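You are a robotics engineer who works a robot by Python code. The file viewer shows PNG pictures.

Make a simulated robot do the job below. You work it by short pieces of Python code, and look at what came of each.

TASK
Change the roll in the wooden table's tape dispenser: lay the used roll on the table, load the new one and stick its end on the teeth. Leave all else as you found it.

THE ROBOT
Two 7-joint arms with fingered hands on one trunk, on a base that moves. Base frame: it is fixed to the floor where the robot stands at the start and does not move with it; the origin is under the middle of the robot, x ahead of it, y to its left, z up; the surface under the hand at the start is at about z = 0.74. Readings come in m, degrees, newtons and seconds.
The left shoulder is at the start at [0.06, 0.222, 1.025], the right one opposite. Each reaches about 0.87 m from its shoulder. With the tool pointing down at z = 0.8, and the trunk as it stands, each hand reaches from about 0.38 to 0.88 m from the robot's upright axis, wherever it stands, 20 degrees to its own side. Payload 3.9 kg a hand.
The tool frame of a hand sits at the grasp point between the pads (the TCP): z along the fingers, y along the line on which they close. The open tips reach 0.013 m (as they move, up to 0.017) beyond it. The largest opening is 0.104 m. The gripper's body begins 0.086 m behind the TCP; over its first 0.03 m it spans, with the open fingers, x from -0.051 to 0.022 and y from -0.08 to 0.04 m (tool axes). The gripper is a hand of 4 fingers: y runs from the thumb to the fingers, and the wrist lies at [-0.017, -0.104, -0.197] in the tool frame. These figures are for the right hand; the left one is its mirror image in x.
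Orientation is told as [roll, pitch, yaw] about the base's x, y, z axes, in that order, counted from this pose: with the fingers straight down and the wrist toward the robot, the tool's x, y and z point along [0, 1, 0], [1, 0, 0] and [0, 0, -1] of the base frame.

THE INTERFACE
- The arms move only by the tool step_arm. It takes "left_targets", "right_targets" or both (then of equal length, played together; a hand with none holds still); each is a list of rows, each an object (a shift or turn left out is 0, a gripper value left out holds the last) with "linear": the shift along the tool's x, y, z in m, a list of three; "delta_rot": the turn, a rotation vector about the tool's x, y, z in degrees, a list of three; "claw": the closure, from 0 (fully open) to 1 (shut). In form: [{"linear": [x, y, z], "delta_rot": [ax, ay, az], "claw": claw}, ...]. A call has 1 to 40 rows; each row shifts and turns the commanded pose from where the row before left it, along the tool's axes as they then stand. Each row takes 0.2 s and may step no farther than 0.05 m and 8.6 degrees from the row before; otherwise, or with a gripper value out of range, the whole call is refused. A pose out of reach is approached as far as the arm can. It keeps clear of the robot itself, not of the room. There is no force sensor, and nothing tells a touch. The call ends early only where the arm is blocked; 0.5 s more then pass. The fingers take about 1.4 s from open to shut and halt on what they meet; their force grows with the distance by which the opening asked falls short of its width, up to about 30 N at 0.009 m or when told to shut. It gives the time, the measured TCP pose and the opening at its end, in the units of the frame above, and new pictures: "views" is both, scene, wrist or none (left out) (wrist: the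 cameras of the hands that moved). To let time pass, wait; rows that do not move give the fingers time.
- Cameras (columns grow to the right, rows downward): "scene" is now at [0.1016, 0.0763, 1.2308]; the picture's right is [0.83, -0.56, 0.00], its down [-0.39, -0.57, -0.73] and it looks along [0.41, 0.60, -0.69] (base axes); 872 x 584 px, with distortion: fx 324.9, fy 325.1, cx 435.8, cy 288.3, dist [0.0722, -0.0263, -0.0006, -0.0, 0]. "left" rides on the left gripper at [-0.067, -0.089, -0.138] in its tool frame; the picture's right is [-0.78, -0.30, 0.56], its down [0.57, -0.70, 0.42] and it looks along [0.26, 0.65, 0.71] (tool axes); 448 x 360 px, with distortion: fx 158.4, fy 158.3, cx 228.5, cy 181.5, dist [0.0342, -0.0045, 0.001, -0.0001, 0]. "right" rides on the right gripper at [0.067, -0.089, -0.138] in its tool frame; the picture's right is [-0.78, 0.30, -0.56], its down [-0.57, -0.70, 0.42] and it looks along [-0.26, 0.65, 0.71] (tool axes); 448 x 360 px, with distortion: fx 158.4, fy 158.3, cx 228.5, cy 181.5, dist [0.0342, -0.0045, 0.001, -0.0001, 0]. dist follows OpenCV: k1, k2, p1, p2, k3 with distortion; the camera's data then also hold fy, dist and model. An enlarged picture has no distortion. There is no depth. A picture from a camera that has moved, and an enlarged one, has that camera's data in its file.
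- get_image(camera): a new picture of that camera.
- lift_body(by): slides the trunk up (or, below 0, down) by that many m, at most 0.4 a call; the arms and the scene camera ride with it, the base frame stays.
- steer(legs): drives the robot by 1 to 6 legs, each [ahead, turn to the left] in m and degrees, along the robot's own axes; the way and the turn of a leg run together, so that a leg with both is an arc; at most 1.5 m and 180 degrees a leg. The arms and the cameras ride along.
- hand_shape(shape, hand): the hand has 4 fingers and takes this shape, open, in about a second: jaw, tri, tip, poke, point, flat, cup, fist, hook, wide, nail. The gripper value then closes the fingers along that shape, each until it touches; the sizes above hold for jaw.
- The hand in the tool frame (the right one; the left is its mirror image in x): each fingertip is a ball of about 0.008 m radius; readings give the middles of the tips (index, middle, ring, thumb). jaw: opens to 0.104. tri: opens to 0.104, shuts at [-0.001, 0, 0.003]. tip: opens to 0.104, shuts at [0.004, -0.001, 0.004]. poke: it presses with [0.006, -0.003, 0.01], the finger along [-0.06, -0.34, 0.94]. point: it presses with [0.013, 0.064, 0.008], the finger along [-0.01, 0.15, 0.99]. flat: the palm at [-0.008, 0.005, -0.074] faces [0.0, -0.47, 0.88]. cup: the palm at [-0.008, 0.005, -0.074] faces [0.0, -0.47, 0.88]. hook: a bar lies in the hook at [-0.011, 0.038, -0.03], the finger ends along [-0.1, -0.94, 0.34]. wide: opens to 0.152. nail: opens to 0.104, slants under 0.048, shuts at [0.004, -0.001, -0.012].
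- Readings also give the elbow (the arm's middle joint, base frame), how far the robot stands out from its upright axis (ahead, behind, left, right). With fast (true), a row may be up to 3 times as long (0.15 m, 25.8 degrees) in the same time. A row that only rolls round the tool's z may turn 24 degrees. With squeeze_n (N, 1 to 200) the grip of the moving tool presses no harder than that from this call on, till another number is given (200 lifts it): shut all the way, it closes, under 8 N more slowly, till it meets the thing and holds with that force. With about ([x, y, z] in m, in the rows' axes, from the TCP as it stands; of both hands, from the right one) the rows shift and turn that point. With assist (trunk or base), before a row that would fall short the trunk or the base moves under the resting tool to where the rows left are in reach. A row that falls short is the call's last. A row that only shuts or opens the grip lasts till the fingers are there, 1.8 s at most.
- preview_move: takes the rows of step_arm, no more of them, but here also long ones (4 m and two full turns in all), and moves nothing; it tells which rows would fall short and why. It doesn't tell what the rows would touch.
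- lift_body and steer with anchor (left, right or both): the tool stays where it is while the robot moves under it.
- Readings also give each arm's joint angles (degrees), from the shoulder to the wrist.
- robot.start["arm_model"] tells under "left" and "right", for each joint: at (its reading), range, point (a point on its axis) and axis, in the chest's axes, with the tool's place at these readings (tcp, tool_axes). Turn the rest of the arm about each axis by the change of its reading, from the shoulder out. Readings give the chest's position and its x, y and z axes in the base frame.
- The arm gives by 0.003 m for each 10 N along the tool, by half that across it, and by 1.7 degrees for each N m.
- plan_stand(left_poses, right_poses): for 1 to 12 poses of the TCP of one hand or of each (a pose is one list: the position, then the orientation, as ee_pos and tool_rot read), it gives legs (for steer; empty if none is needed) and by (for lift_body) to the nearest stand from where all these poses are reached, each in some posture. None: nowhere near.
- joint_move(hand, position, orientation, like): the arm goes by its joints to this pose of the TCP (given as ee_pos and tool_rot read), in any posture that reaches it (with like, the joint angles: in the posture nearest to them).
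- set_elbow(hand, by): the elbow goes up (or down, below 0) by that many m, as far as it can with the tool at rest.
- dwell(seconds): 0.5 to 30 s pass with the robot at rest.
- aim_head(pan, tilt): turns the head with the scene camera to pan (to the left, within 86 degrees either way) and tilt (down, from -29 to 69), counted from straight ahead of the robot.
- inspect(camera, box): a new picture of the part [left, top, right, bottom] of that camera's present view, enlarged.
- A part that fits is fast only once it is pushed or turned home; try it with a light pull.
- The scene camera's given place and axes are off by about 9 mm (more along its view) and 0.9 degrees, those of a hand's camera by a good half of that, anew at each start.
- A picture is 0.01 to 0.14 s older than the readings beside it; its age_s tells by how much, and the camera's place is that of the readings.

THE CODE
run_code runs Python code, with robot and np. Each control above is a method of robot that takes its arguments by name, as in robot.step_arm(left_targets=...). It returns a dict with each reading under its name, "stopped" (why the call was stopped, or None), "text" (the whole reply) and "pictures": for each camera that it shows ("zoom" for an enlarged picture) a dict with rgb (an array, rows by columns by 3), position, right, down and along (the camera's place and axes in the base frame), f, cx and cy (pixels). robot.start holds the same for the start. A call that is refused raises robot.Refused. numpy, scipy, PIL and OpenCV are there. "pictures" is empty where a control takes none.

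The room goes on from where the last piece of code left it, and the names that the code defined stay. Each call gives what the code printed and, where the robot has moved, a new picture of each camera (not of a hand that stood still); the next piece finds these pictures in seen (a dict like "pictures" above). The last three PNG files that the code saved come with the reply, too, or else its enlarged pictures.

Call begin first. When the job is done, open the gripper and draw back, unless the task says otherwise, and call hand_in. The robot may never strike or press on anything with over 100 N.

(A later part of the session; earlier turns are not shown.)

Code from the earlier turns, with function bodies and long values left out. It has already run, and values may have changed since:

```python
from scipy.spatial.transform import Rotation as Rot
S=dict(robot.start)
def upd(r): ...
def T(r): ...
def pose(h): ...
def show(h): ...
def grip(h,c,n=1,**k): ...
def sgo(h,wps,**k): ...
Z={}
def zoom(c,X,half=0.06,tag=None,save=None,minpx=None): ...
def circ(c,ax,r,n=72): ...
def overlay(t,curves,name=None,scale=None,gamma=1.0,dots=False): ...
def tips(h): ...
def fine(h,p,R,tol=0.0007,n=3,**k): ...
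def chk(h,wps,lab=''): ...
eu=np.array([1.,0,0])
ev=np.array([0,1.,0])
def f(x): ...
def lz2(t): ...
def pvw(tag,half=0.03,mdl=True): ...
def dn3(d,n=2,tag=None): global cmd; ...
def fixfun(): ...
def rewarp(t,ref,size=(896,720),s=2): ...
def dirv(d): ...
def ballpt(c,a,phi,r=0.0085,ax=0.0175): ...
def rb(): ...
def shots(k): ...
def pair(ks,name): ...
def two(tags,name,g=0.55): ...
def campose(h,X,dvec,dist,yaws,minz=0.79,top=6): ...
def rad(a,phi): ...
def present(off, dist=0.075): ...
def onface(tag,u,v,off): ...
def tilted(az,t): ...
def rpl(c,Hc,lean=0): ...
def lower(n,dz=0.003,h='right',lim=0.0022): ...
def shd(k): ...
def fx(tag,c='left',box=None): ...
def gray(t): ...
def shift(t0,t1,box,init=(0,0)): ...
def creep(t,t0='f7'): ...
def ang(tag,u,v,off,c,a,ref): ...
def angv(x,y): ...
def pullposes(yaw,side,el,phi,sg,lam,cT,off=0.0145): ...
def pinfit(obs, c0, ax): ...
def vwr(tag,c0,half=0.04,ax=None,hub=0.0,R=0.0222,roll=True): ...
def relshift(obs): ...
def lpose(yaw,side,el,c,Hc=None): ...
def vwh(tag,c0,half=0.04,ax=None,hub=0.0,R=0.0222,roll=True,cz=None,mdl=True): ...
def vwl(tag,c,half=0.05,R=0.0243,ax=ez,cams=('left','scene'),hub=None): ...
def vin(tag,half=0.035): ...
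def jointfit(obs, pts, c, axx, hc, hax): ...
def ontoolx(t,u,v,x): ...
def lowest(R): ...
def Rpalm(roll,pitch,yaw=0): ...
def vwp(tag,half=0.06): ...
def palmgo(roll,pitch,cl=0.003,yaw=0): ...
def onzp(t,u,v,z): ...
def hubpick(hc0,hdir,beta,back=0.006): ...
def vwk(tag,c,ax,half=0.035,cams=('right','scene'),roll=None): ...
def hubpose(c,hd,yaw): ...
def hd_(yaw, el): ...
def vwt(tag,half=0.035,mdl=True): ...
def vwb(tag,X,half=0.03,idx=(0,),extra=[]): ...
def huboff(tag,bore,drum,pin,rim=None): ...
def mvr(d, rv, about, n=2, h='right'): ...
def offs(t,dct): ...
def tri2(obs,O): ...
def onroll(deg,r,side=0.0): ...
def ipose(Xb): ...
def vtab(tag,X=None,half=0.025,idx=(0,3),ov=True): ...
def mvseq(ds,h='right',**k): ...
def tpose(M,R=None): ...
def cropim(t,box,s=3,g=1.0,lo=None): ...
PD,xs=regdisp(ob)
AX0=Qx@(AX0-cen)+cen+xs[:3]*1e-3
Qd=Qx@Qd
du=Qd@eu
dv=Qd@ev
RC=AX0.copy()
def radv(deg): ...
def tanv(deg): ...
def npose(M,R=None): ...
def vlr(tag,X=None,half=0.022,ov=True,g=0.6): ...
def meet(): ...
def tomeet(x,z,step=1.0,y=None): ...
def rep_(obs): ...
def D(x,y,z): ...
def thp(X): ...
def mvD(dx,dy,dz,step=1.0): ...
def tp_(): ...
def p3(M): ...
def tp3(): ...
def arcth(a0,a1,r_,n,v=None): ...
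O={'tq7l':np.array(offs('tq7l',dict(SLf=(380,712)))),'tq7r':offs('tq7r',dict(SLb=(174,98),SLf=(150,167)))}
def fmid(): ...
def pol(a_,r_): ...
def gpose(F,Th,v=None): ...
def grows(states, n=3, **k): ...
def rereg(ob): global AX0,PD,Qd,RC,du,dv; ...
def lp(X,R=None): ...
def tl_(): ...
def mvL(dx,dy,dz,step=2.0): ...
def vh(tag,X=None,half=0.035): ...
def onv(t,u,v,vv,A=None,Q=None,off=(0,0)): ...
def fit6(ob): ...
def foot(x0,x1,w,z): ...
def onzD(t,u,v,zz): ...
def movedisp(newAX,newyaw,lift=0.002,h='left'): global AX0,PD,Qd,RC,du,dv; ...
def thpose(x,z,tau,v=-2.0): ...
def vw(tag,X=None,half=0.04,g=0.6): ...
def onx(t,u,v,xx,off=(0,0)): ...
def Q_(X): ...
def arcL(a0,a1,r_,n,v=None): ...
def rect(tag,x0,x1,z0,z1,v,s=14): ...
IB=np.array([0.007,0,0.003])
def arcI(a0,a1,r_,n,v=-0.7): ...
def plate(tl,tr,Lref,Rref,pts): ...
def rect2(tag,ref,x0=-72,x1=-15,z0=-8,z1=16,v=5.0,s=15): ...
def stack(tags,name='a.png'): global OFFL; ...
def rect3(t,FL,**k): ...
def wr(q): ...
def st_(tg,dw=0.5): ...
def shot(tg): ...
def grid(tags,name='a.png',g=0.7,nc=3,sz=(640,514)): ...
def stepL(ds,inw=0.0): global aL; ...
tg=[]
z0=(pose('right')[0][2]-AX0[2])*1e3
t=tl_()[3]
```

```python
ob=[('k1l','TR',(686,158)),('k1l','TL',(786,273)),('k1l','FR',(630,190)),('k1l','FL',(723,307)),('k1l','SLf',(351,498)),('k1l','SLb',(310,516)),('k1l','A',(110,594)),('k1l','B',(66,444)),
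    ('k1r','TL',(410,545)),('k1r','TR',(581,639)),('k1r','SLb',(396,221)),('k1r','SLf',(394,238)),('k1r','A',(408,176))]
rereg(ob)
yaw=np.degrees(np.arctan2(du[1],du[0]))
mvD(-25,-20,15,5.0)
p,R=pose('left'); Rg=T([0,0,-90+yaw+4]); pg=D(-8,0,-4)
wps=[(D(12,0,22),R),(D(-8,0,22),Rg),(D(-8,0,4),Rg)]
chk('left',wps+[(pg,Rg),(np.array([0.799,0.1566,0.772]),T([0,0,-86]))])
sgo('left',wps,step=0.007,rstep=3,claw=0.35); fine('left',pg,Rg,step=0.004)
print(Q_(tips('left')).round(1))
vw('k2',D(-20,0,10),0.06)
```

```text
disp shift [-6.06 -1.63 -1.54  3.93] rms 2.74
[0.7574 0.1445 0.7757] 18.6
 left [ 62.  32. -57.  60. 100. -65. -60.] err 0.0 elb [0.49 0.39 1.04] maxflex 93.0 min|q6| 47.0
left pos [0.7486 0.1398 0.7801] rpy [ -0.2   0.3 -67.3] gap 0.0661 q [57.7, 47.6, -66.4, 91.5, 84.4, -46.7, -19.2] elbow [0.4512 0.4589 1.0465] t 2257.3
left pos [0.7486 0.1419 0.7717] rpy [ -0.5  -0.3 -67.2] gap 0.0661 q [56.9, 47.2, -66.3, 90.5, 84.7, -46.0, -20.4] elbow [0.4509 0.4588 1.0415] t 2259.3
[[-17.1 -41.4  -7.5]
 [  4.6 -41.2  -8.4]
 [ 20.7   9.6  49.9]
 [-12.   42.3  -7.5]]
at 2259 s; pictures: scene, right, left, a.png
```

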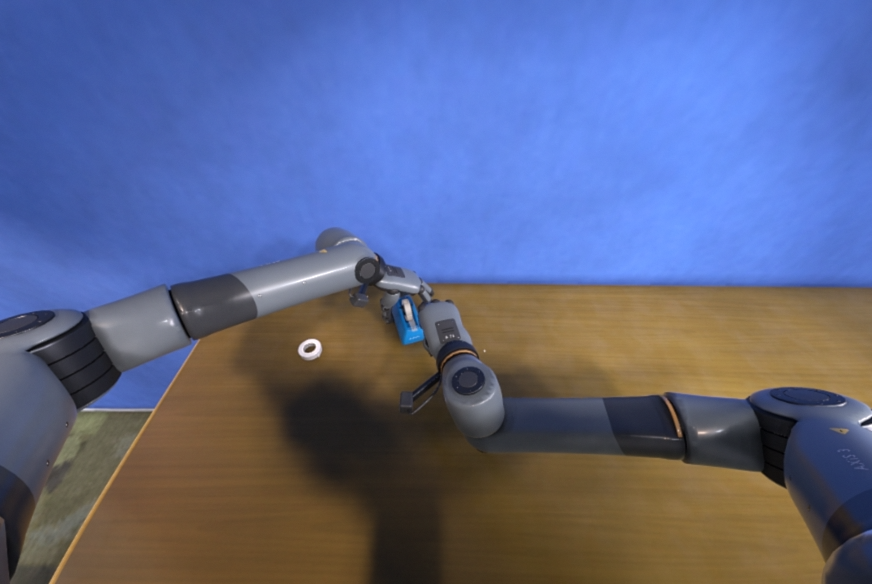

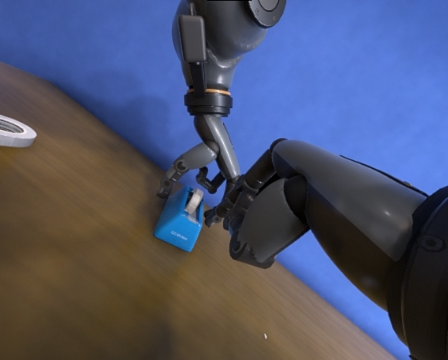

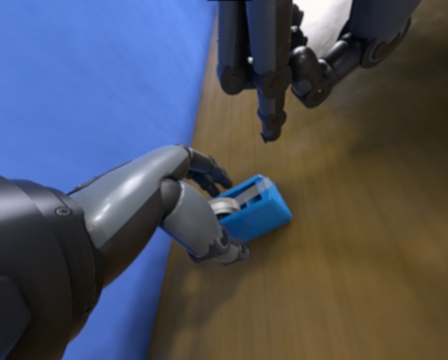

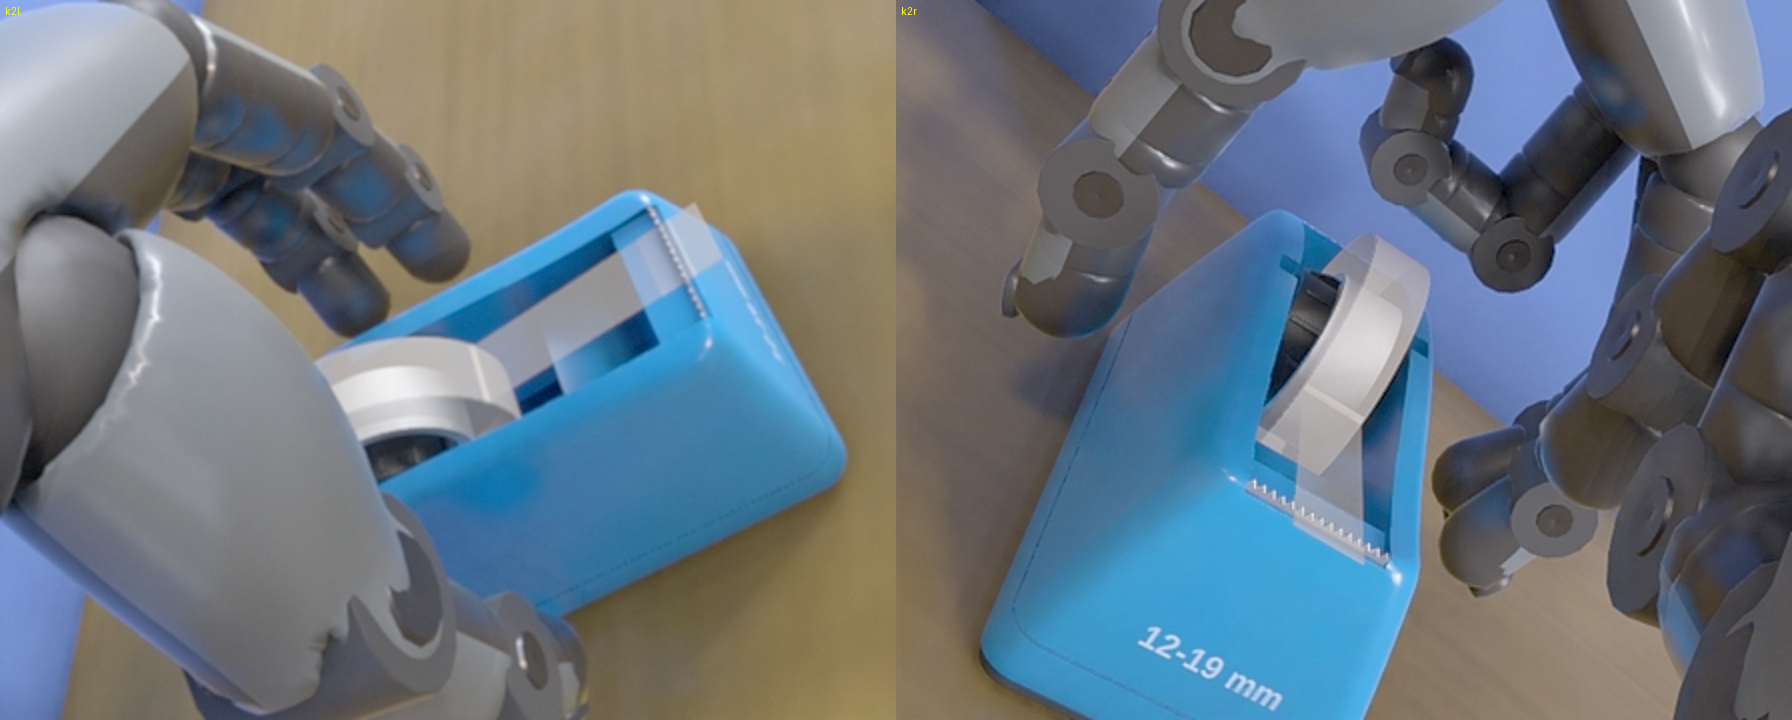

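```python
grip('left',0.52); grip('left',1,1,squeeze_n=16); upd(robot.dwell(seconds=0.6)); print(Q_(tips('left')).round(1))
def movedisp(newAX,newyaw,lift=0.001,h='left'):
    global AX0,Qd,du,dv,RC,PD
    yaw=np.degrees(np.arctan2(du[1],du[0])); Qx=Rot.from_euler('z',newyaw-yaw,degrees=True).as_matrix()
    nA=np.array([newAX[0],newAX[1],AX0[2]]); p,R=pose(h)
    p1=nA+Qx@(p-AX0); R1=Qx@R; up=np.array([0,0,lift])
    sgo(h,[(p+up,R),(p1+up,R1),(p1,R1)],step=0.002,rstep=1.0)
    for k in PD:
        if k not in('crumb','ring'): PD[k]=nA+Qx@(PD[k]-AX0)
    AX0=nA; Qd=Qx@Qd; du=Qd@eu; dv=Qd@ev; RC=AX0.copy()
movedisp((0.806,0.1566),0.0); upd(robot.dwell(seconds=0.6))
vw('k3',D(-30,0,8),0.045)
```

```text
[[-16.6 -28.2  -7. ]
 [  3.4 -28.1  -7.2]
 [ 20.7   8.4  58.9]
 [-11.3  27.5  -7.6]]
left pos [0.7953 0.1564 0.7739] rpy [ -0.2   0.  -85.9] gap 0.0386 q [63.4, 34.2, -60.1, 61.3, 102.9, -63.0, -59.2] elbow [0.4868 0.3951 1.0432] t 2268.4
at 2269 s; pictures: scene, left, a.png
```

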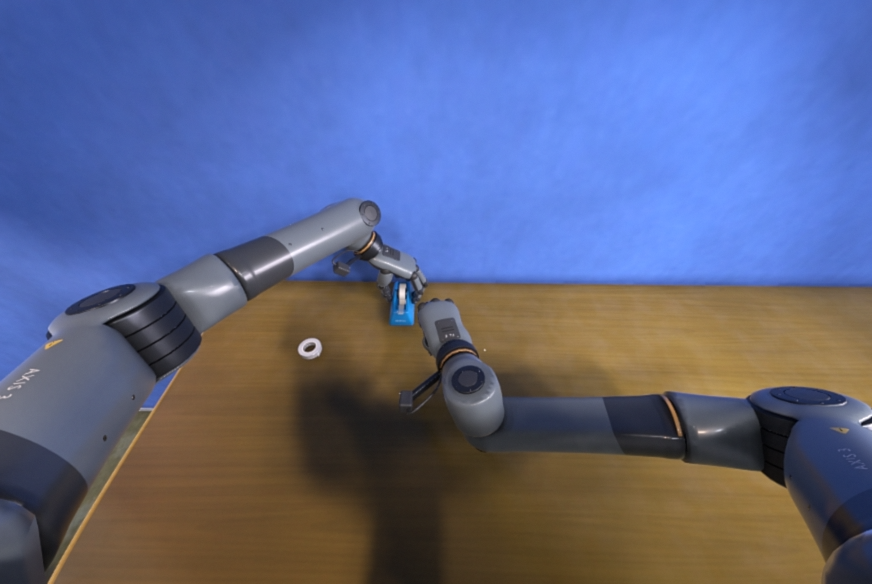

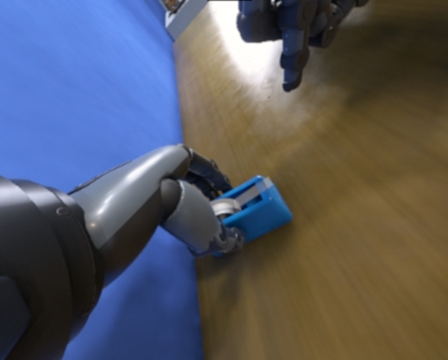

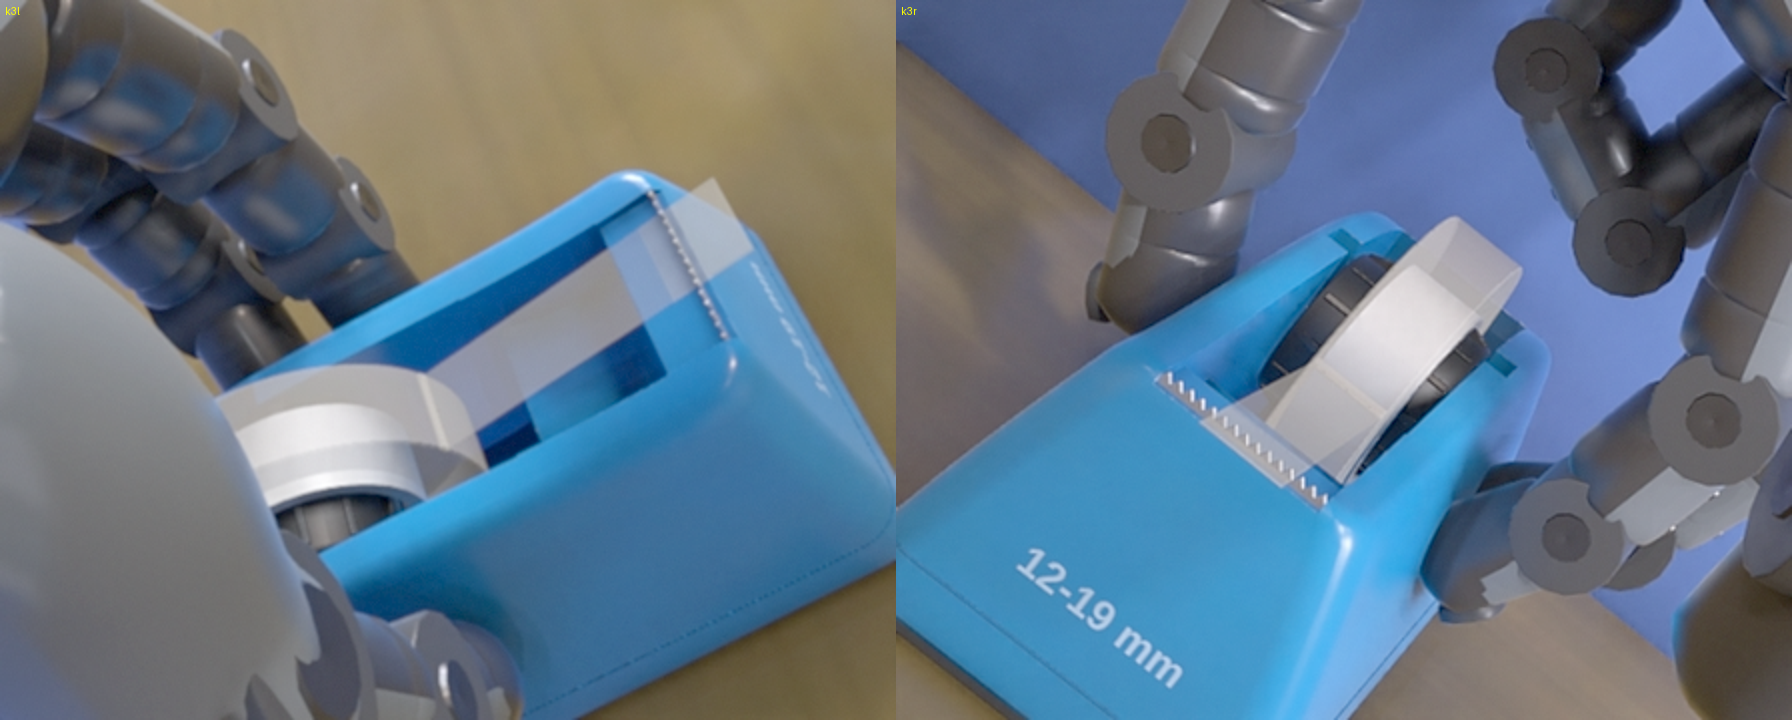

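```python
ob=[('k3l','TR',(651,195)),('k3l','TL',(724,335)),('k3l','FR',(601,226)),('k3l','FL',(667,372)),
    ('k3r','TL',(273,373)),('k3r','TR',(431,495)),('k3r','SLb',(446,228)),('k3r','SLf',(435,240)),('k3r','SRb',(624,366)),('k3r','SRf',(613,378))]
rereg(ob)
p,R=pose('right')
w0=(D(-75,-3,45)-R@IB,R); w1=(D(-60.5,-0.5,24)-R@IB,R)
chk('right',[w0,w1]); sgo('right',[w0,w1],step=0.008); fine('right',*w1); wr(S['right_joint angles'])
print(Q_(tips('right')[0]).round(1))
vw('k4',D(-50,0,12),0.032)
```

```text
disp shift [ 0.55  1.11 -1.4  -0.59] rms 2.62
[0.8065 0.1576 0.7757] -0.6
 right [ 49.  32. -84.  93. -29. -59. 105.] err 0.0 elb [ 0.45 -0.24  0.97] maxflex 107.0 min|q6| 59.0
right pos [0.7438 0.1513 0.8024] rpy [  0.  -37.9  14.7] gap 0.0 q [49.3, 32.1, -84.1, 93.3, -29.4, -59.2, 104.4] elbow [ 0.4455 -0.2389  0.9671] t 2272.2
right pos [0.7476 0.1504 0.8024] rpy [ -0.2 -38.4  14.7] gap 0.0 q [49.2, 31.9, -84.0, 92.6, -30.1, -58.9, 104.7] elbow [ 0.4469 -0.2378  0.9667] t 2273.7
[[0.445, -0.237, 0.967], [0.491, -0.149, 0.913], [0.553, 0.082, 0.892], [0.605, 0.095, 0.878]] tcp [0.746 0.149 0.803] cam [0.579 0.175 0.855]
[-59.2  -0.5  24.9]
at 2274 s; pictures: scene, right, a.png
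```

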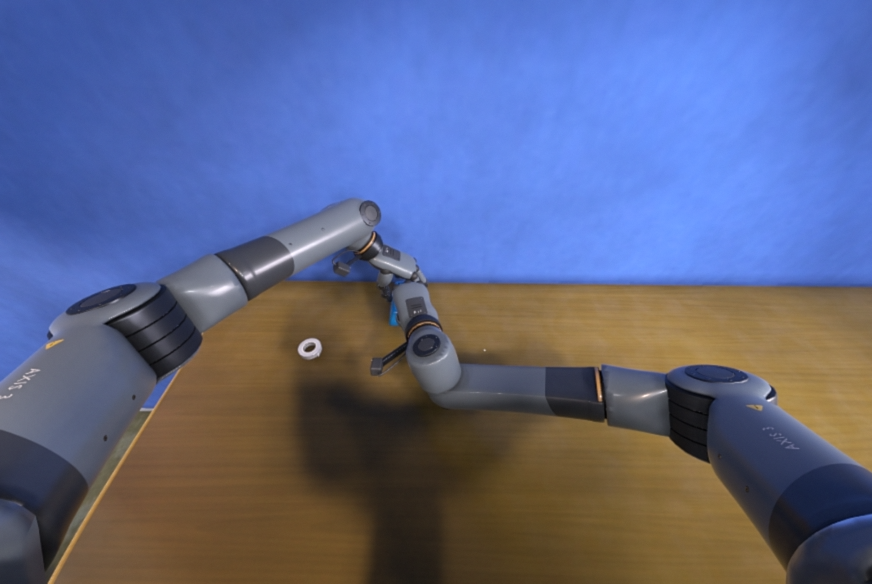

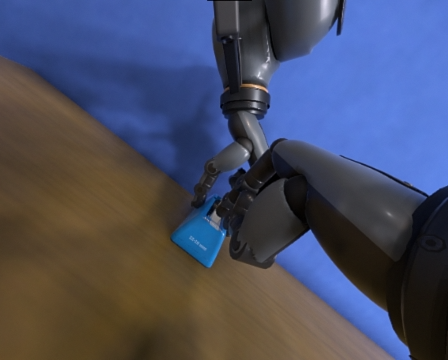

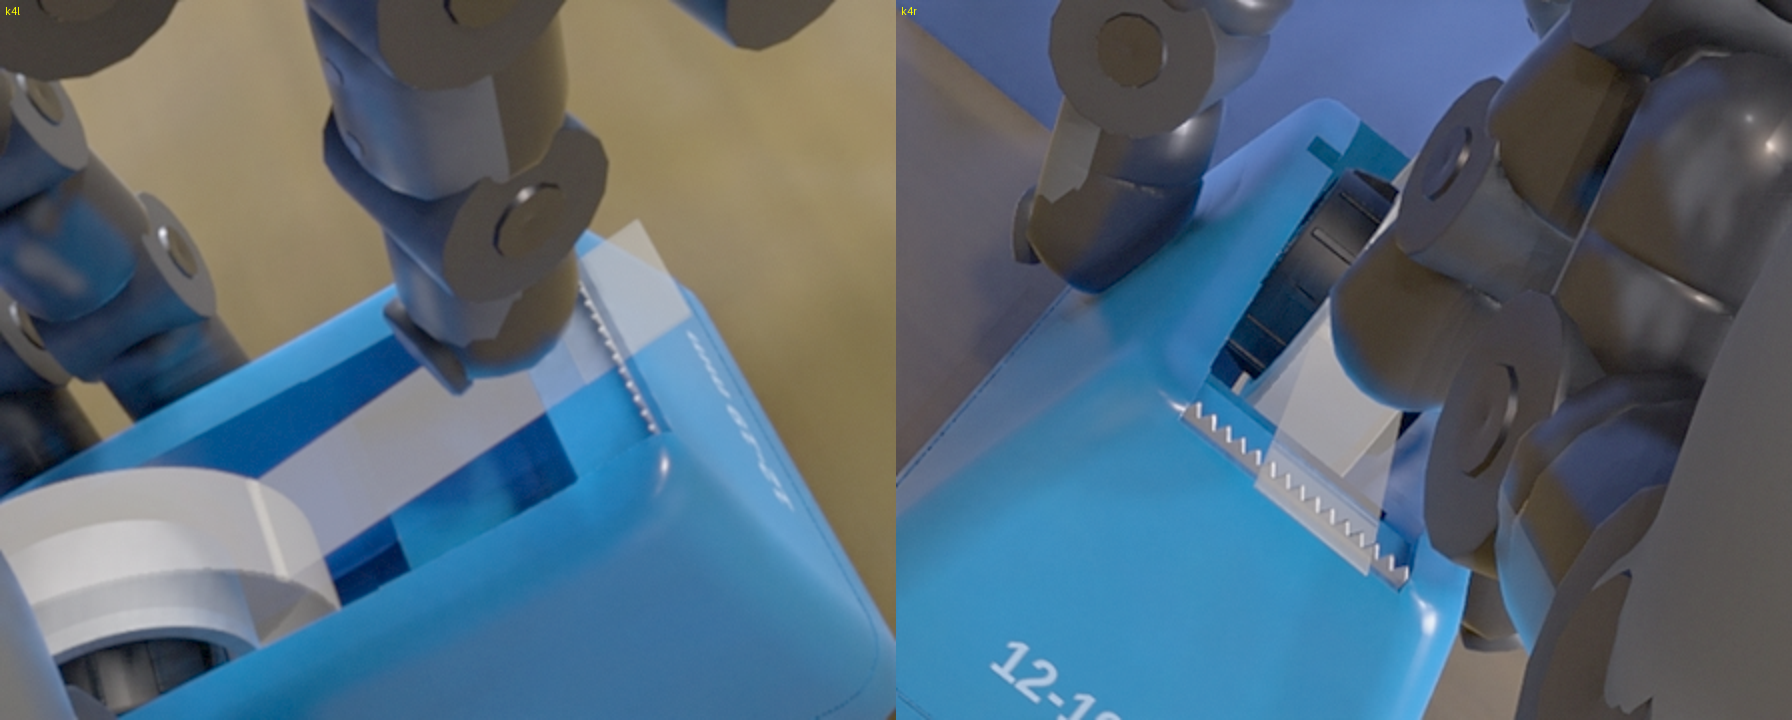

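```python
mvD(-1.5,0,-8.5,0.9); upd(robot.dwell(seconds=0.5)); print(Q_(tips('right')[0]).round(1)); z0=(pose('right')[0][2]-AX0[2])*1e3
vw('k5',D(-56,0,10),0.024)
```

```text
[-61.6   0.8  16.1]
at 2277 s; pictures: scene, right, a.png
```

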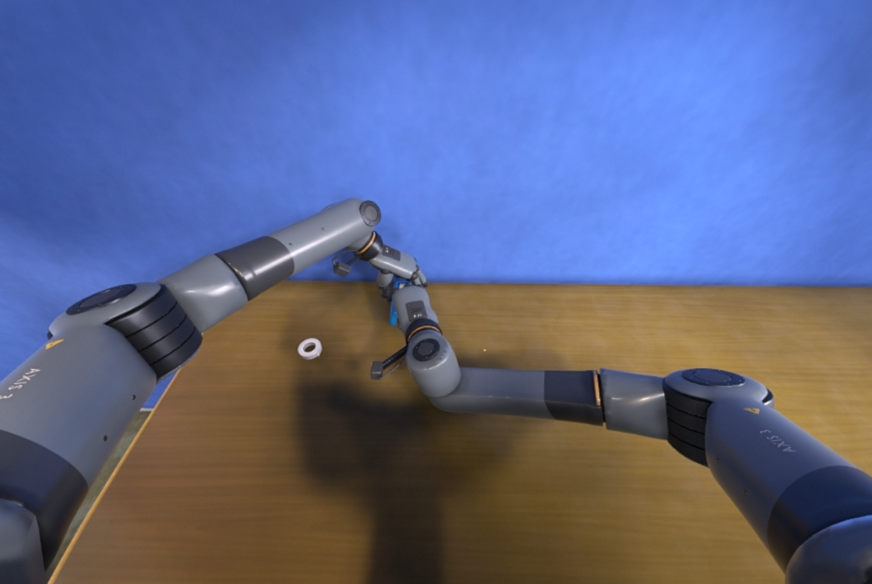

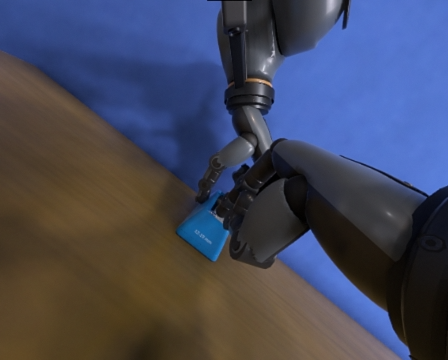

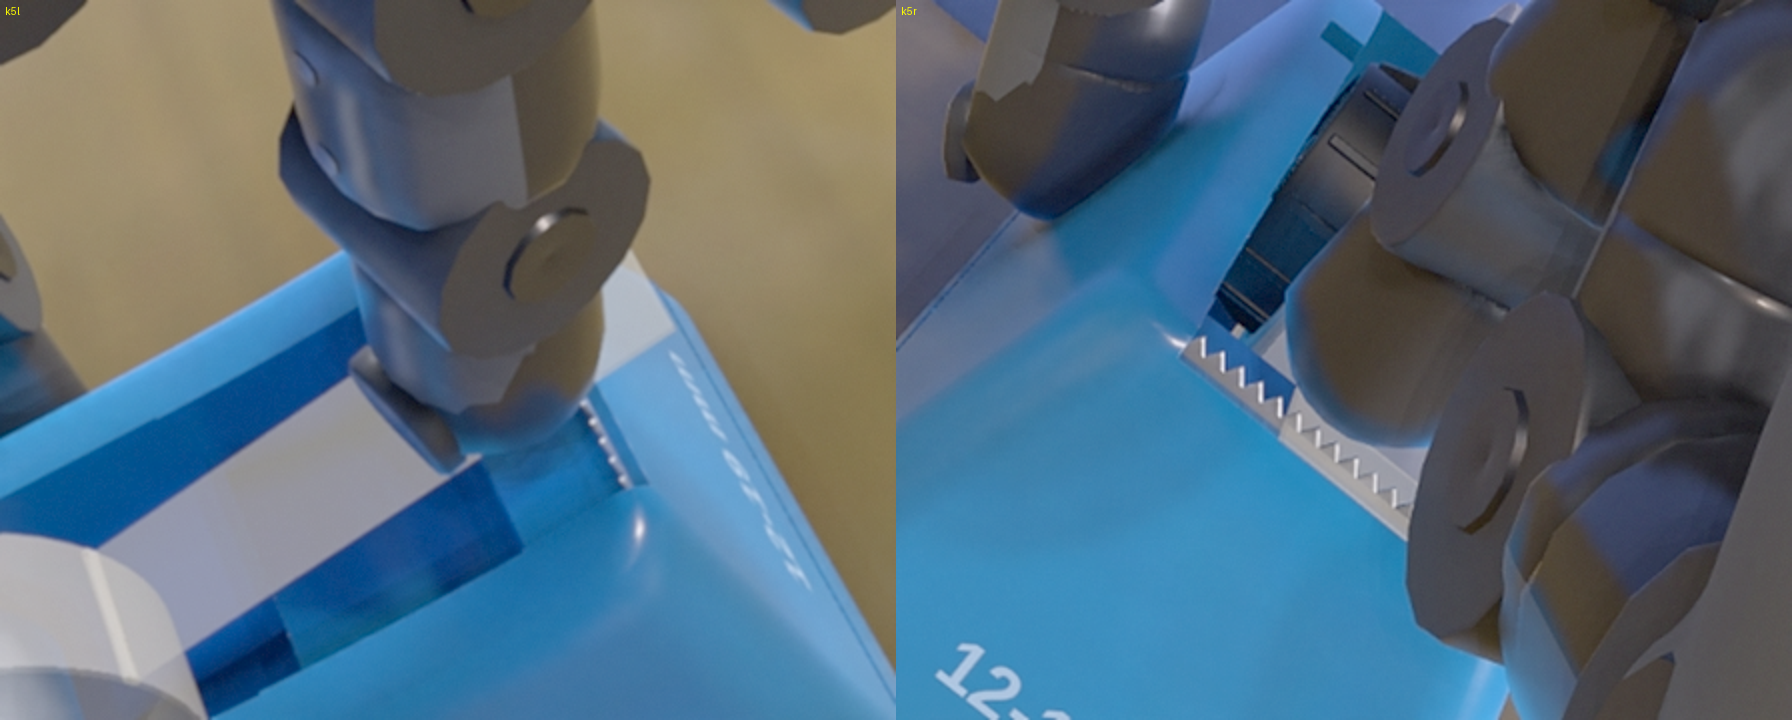

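```python
mvD(-1,-0.8,-1.5,0.6); mvD(0,0,-3,0.6); print(Q_(tips('right')[0]).round(1))
mvD(0,0,-3.7,0.5); upd(robot.dwell(seconds=3)); print(Q_(tips('right')[0]).round(1),round(z0-(pose('right')[0][2]-AX0[2])*1e3,1))
vw('k6',D(-56,0,10),0.024)
mvD(0,0,12,0.7); mvD(-20,-5,22,3.0); upd(robot.dwell(seconds=1))
vw('k7',D(-45,0,8),0.03)
two(['k6l','k6r','k7l','k7r'],'a.png',0.65)
```

```text
[-63.4  -0.6  12.5]
[-62.8  -0.4  11.6] 3.2
at 2292 s; pictures: scene, right, a.png
```

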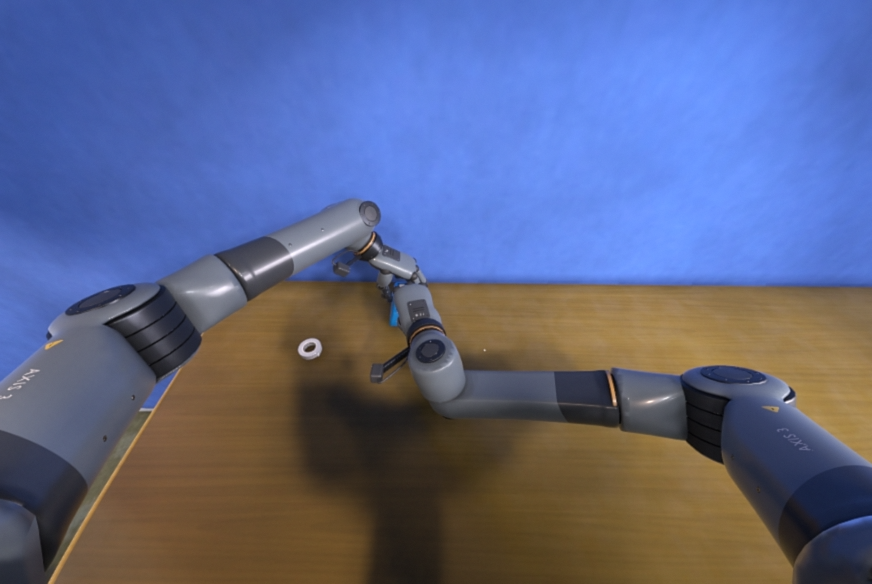

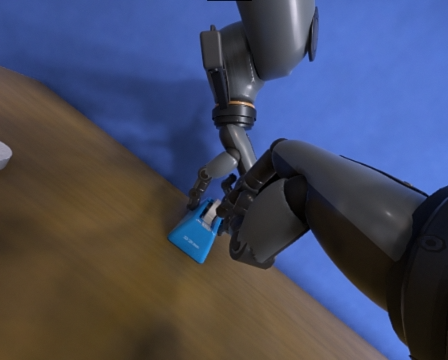

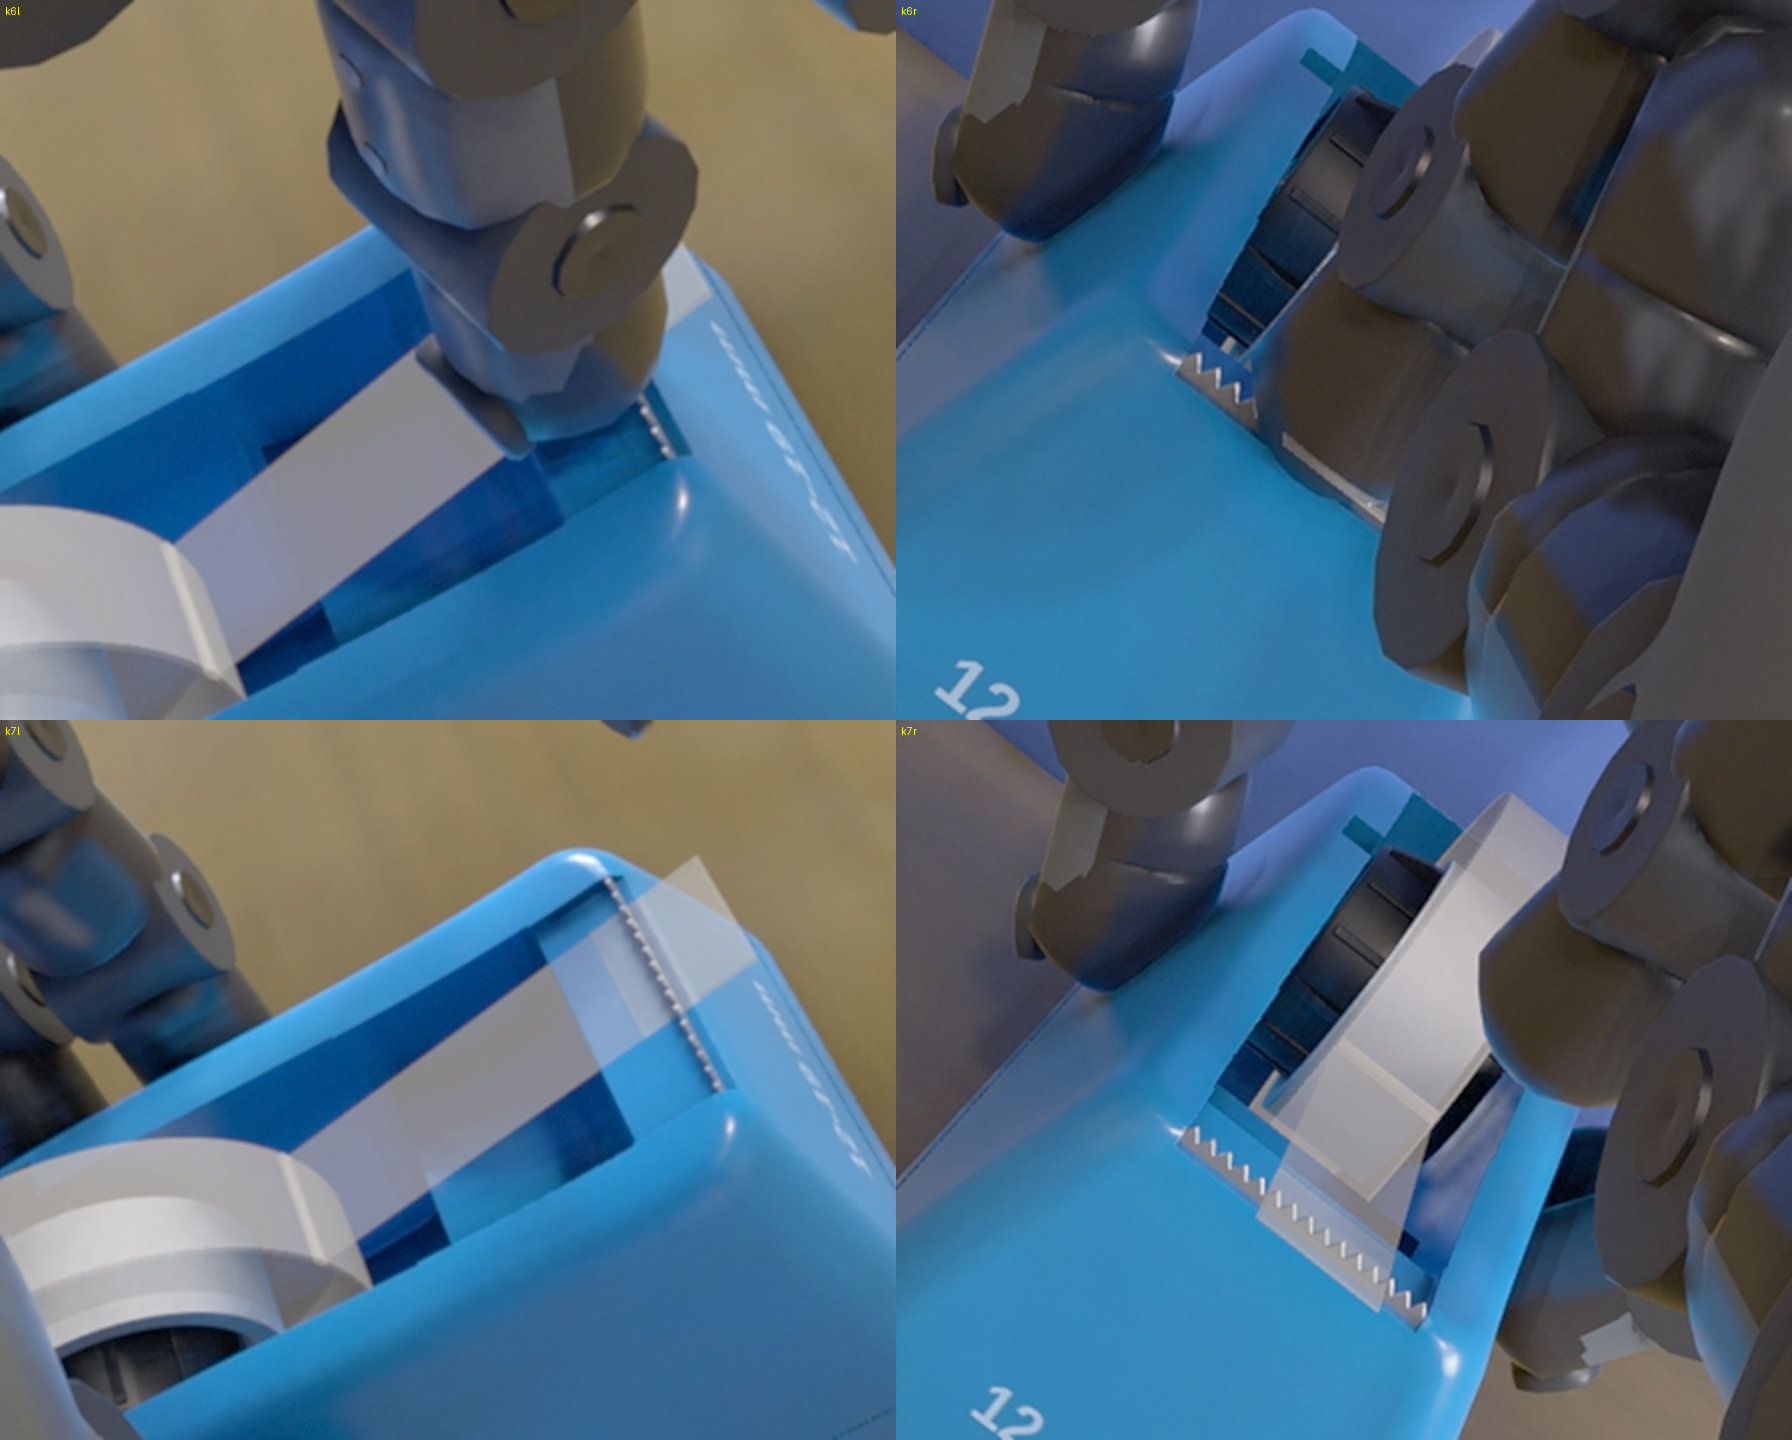

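```python
mvD(-25,-25,15,5.0)
mvL(0,0,1.5,0.5)
grip('left',0.3); upd(robot.dwell(seconds=0.6)); print(Q_(tips('left')).round(1))
mvL(0,0,30,3.0); mvL(-5,10,40,6.0); print(Q_(tips('left')).round(1)); show('left')
vw('k8',D(-20,0,8),0.05)
```

```text
[[-18.5 -45.8  -6.3]
 [  3.9 -43.6  -6.1]
 [ 19.2   8.6  51.2]
 [-14.3  44.5  -5.8]]
[[-23.2 -35.8  63. ]
 [ -0.8 -33.6  63.3]
 [ 14.4  18.7 120.6]
 [-19.1  54.5  63.4]]
left pos [0.7912 0.1672 0.8426] rpy [ -0.2  -0.1 -86. ] gap 0.0728 q [66.4, 41.5, -58.6, 70.6, 104.8, -66.6, -53.2] elbow [0.484  0.4203 1.0727] t 2301.1
at 2301 s; pictures: scene, right, left, a.png
```

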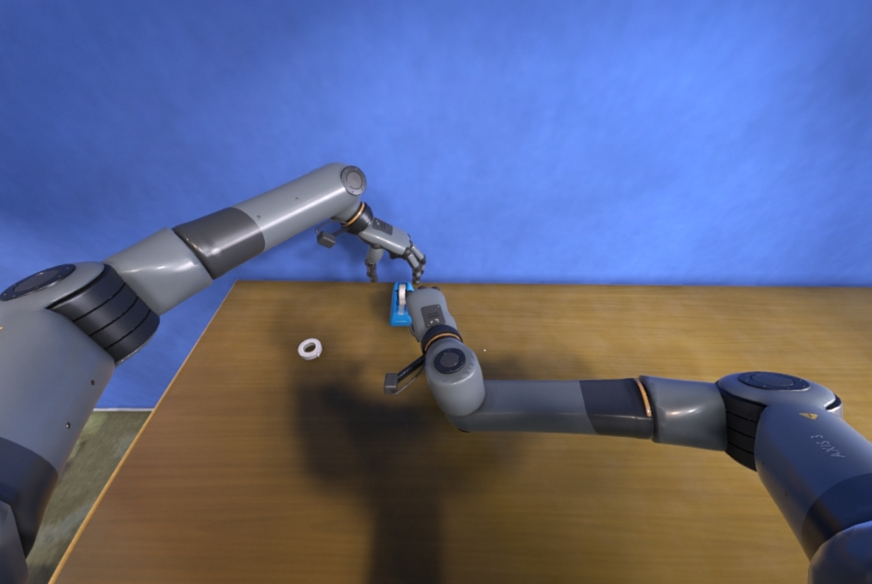

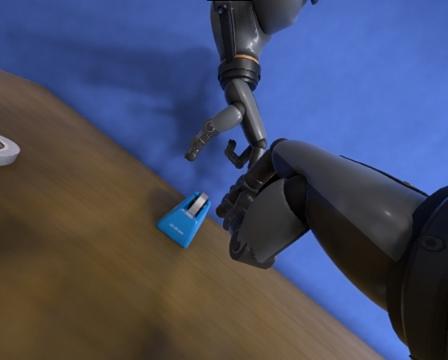

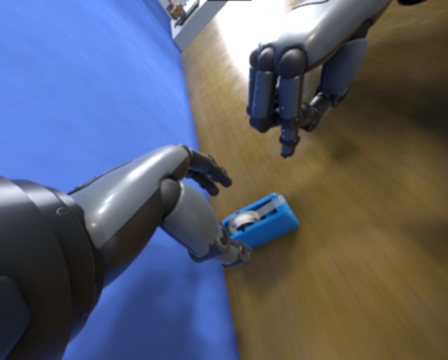

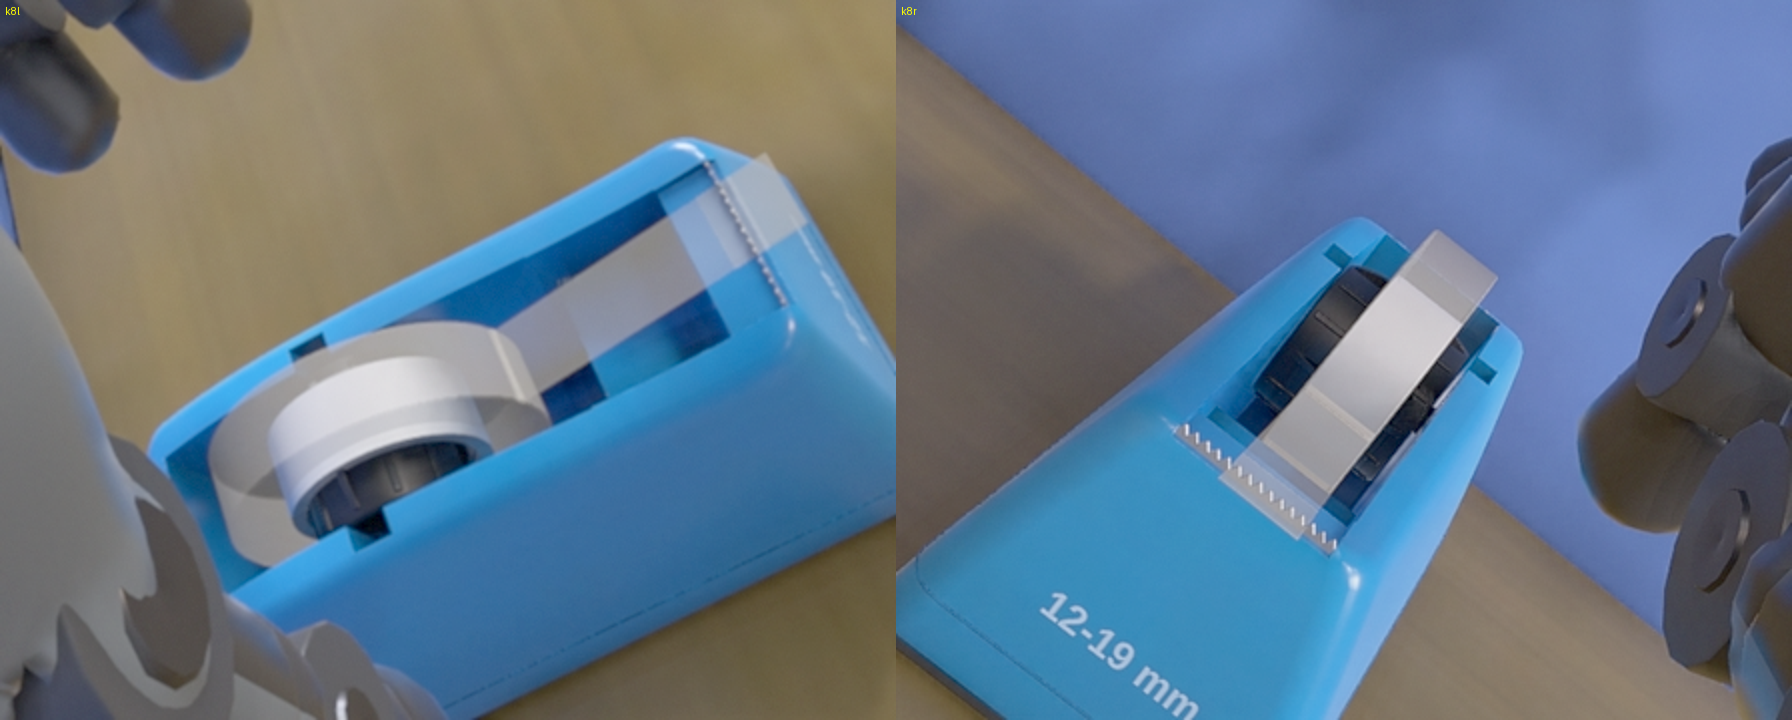

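```python
ob=[('k8l','TR',(709,164)),('k8l','TL',(783,302)),('k8l','FR',(658,196)),('k8l','FL',(730,337)),('k8l','SLf',(391,531)),('k8l','SLb',(356,550)),('k8l','SRb',(289,351)),('k8l','SRf',(322,333)),
    ('k8r','TL',(290,426)),('k8r','TR',(439,541)),('k8r','SLb',(438,242)),('k8r','SLf',(428,255)),('k8r','SRb',(602,372)),('k8r','SRf',(591,386)),('k8r','A',(488,235)),('k8r','B',(604,323))]
rereg(ob)
O['k8l']=offs('k8l',{n:uv for t,n,uv in ob if t=='k8l'}); O['k8r']=offs('k8r',{n:uv for t,n,uv in ob if t=='k8r'})
rep_({'tipR':[('k8l',766,153),('k8r',402,540)],'tipL':[('k8l',808,221),('k8r',323,477)],'rootR':[('k8l',498,331),('k8r',478,434)],'rootL':[('k8l',530,398),('k8r',413,388)]})
for t_,nm in (('k8l','a.png'),('k8r','b.png')):
    z=dict(Z[t_]); z['cx']=z['cx']+O[t_][0]; z['cy']=z['cy']+O[t_][1]
    overlay(z,[(circ(RC+s*dv,dv,0.0243),(255,0,0)) for s in (-0.0067,0.0050)],nm,gamma=0.6)
```

```text
disp shift [-0.75  0.88 -1.65  1.2 ] rms 5.41
[0.8058 0.1587 0.7757] 0.6
k8l [[5.4, 2.1], [5.3, 3.0], [3.1, 3.3], [3.6, 4.9], [4.4, 5.2], [5.1, 6.0], [2.5, 6.4], [2.5, 5.4]]
k8r [[8.1, 9.1], [10.0, 8.4], [5.3, 3.6], [6.6, 5.3], [6.8, 4.0], [6.5, 4.7], [2.7, 3.4], [5.0, 2.9]]
tipR [-69.4  -8.5   8.2] r 69.9 ang -83.3 [0.3 0.3]
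tipL [-69.7   3.    8.5] r 70.3 ang -83.1 [0.2 0.2]
rootR [-24.7  -6.8   4.1] r 25.0 ang -80.5 [0.5 0.5]
rootL [-25.2   4.1   3.7] r 25.5 ang -81.6 [0.5 0.5]
at 2301 s; pictures: a.png, b.png
```

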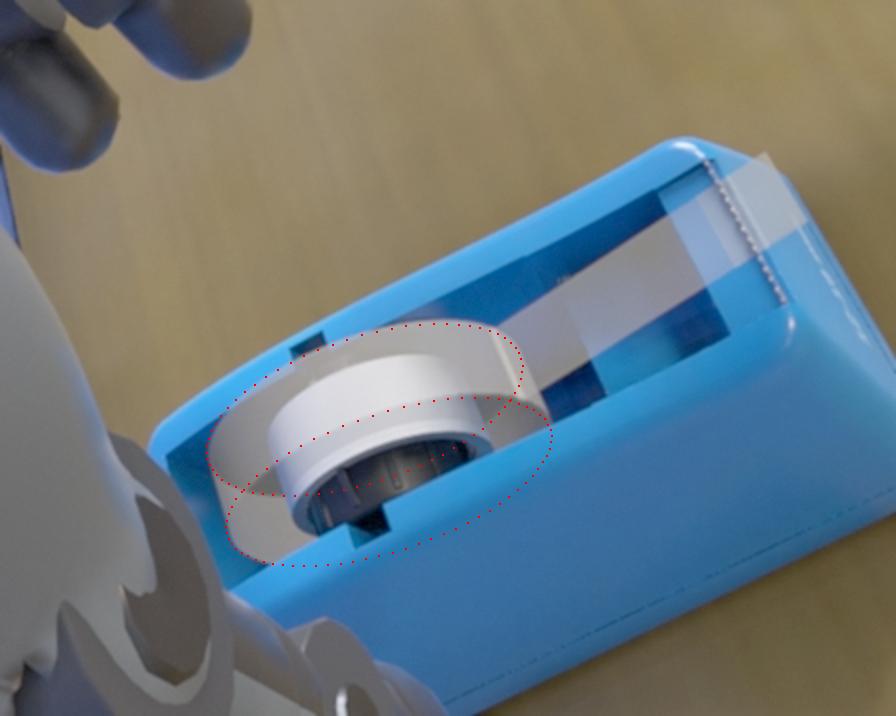

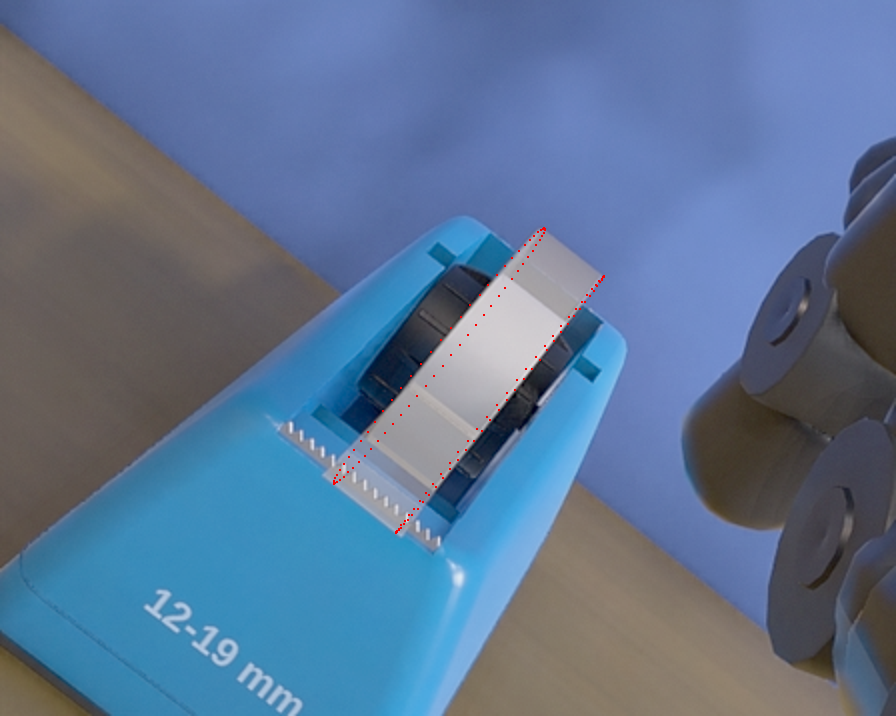

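```python
p,R=pose('right'); wR=[(p+[-0.03,-0.03,0.05],R),(np.array([0.66,-0.10,0.94]),T([0,-30,15]))]
chk('right',wR)
pl,Rl=pose('left'); wL=[(pl+[-0.02,0.02,0.04],Rl),(np.array([0.70,0.33,0.94]),T([0,-20,-55]))]
chk('left',wL)
sgo('right',wR,step=0.02,rstep=4); sgo('left',wL,step=0.02,rstep=4)
for h in ('right','left'):
    upd(robot.hand_shape(shape='jaw',hand=h)); S[h+'_shape']='jaw'; grip(h,0.0)
upd(robot.dwell(seconds=5)); show('left'); show('right')
```

```text
right [ 25.  95. -53. 140. -10. -39.  99.] err 0.0001 elb [ 0.27 -0.43  1.14] maxflex 140.0 min|q6| 39.0
 left [ 24.  87. -24. 114. 120. -40. -38.] err 0.0 elb [0.29 0.59 1.12] maxflex 114.0 min|q6| 40.0
flex 140.1046951328108
Traceback (most recent call last):
  File "code668", line 6, in <module>
    sgo('right',wR,step=0.02,rstep=4); sgo('left',wL,step=0.02,rstep=4)
    ~~~^^^^^^^^^^^^^^^^^^^^^^^^^^^^^^
  File "code19", line 12, in sgo
    if m>max(136,S[h+'_joint angles'][3]+0.5): print('flex',m); raise Halt('too folded')
                                                                ^^^^^^^^^^^^^^^^^^^^^^^^
Halt: too folded
at 2301 s; pictures: none, as the robot has not moved
```

```python
p,R=pose('right'); wR=[(p+[-0.02,-0.03,0.05],R),(np.array([0.73,-0.06,0.94]),T([0,-30,15]))]
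chk('right',wR)
sgo('right',wR,step=0.02,rstep=4); sgo('left',wL,step=0.02,rstep=4)
for h in ('right','left'):
    upd(robot.hand_shape(shape='jaw',hand=h)); S[h+'_shape']='jaw'; grip(h,0.0)
upd(robot.dwell(seconds=5)); show('left'); show('right')
```

```text
right [ 45.  79. -66. 129.  -0. -44.  89.] err 0.0001 elb [ 0.35 -0.4   1.1 ] maxflex 129.0 min|q6| 44.0
right pos [ 0.7302 -0.0595  0.9364] rpy [  0.1 -30.   15. ] gap 0.0 q [49.8, 80.8, -71.4, 128.6, -2.2, -43.5, 93.4] elbow [ 0.3509 -0.4005  1.1174] t 2304.1
left pos [0.7003 0.3312 0.9415] rpy [  0.3 -20.1 -54.9] gap 0.0728 q [35.4, 92.8, -36.3, 113.9, 128.2, -35.6, -42.3] elbow [0.2893 0.5832 1.1475] t 2307.1
left pos [0.7003 0.3299 0.9422] rpy [  0.1 -20.1 -55. ] gap 0.0947 q [35.5, 92.6, -36.4, 113.8, 128.1, -35.8, -42.2] elbow [0.2915 0.583  1.1495] t 2314.9
right pos [ 0.729  -0.058   0.9373] rpy [ -0.  -30.1  14.9] gap 0.1038 q [50.1, 81.0, -71.4, 128.8, -1.8, -43.6, 93.2] elbow [ 0.3506 -0.403   1.1148] t 2314.9
at 2315 s; pictures: scene, right, left
```

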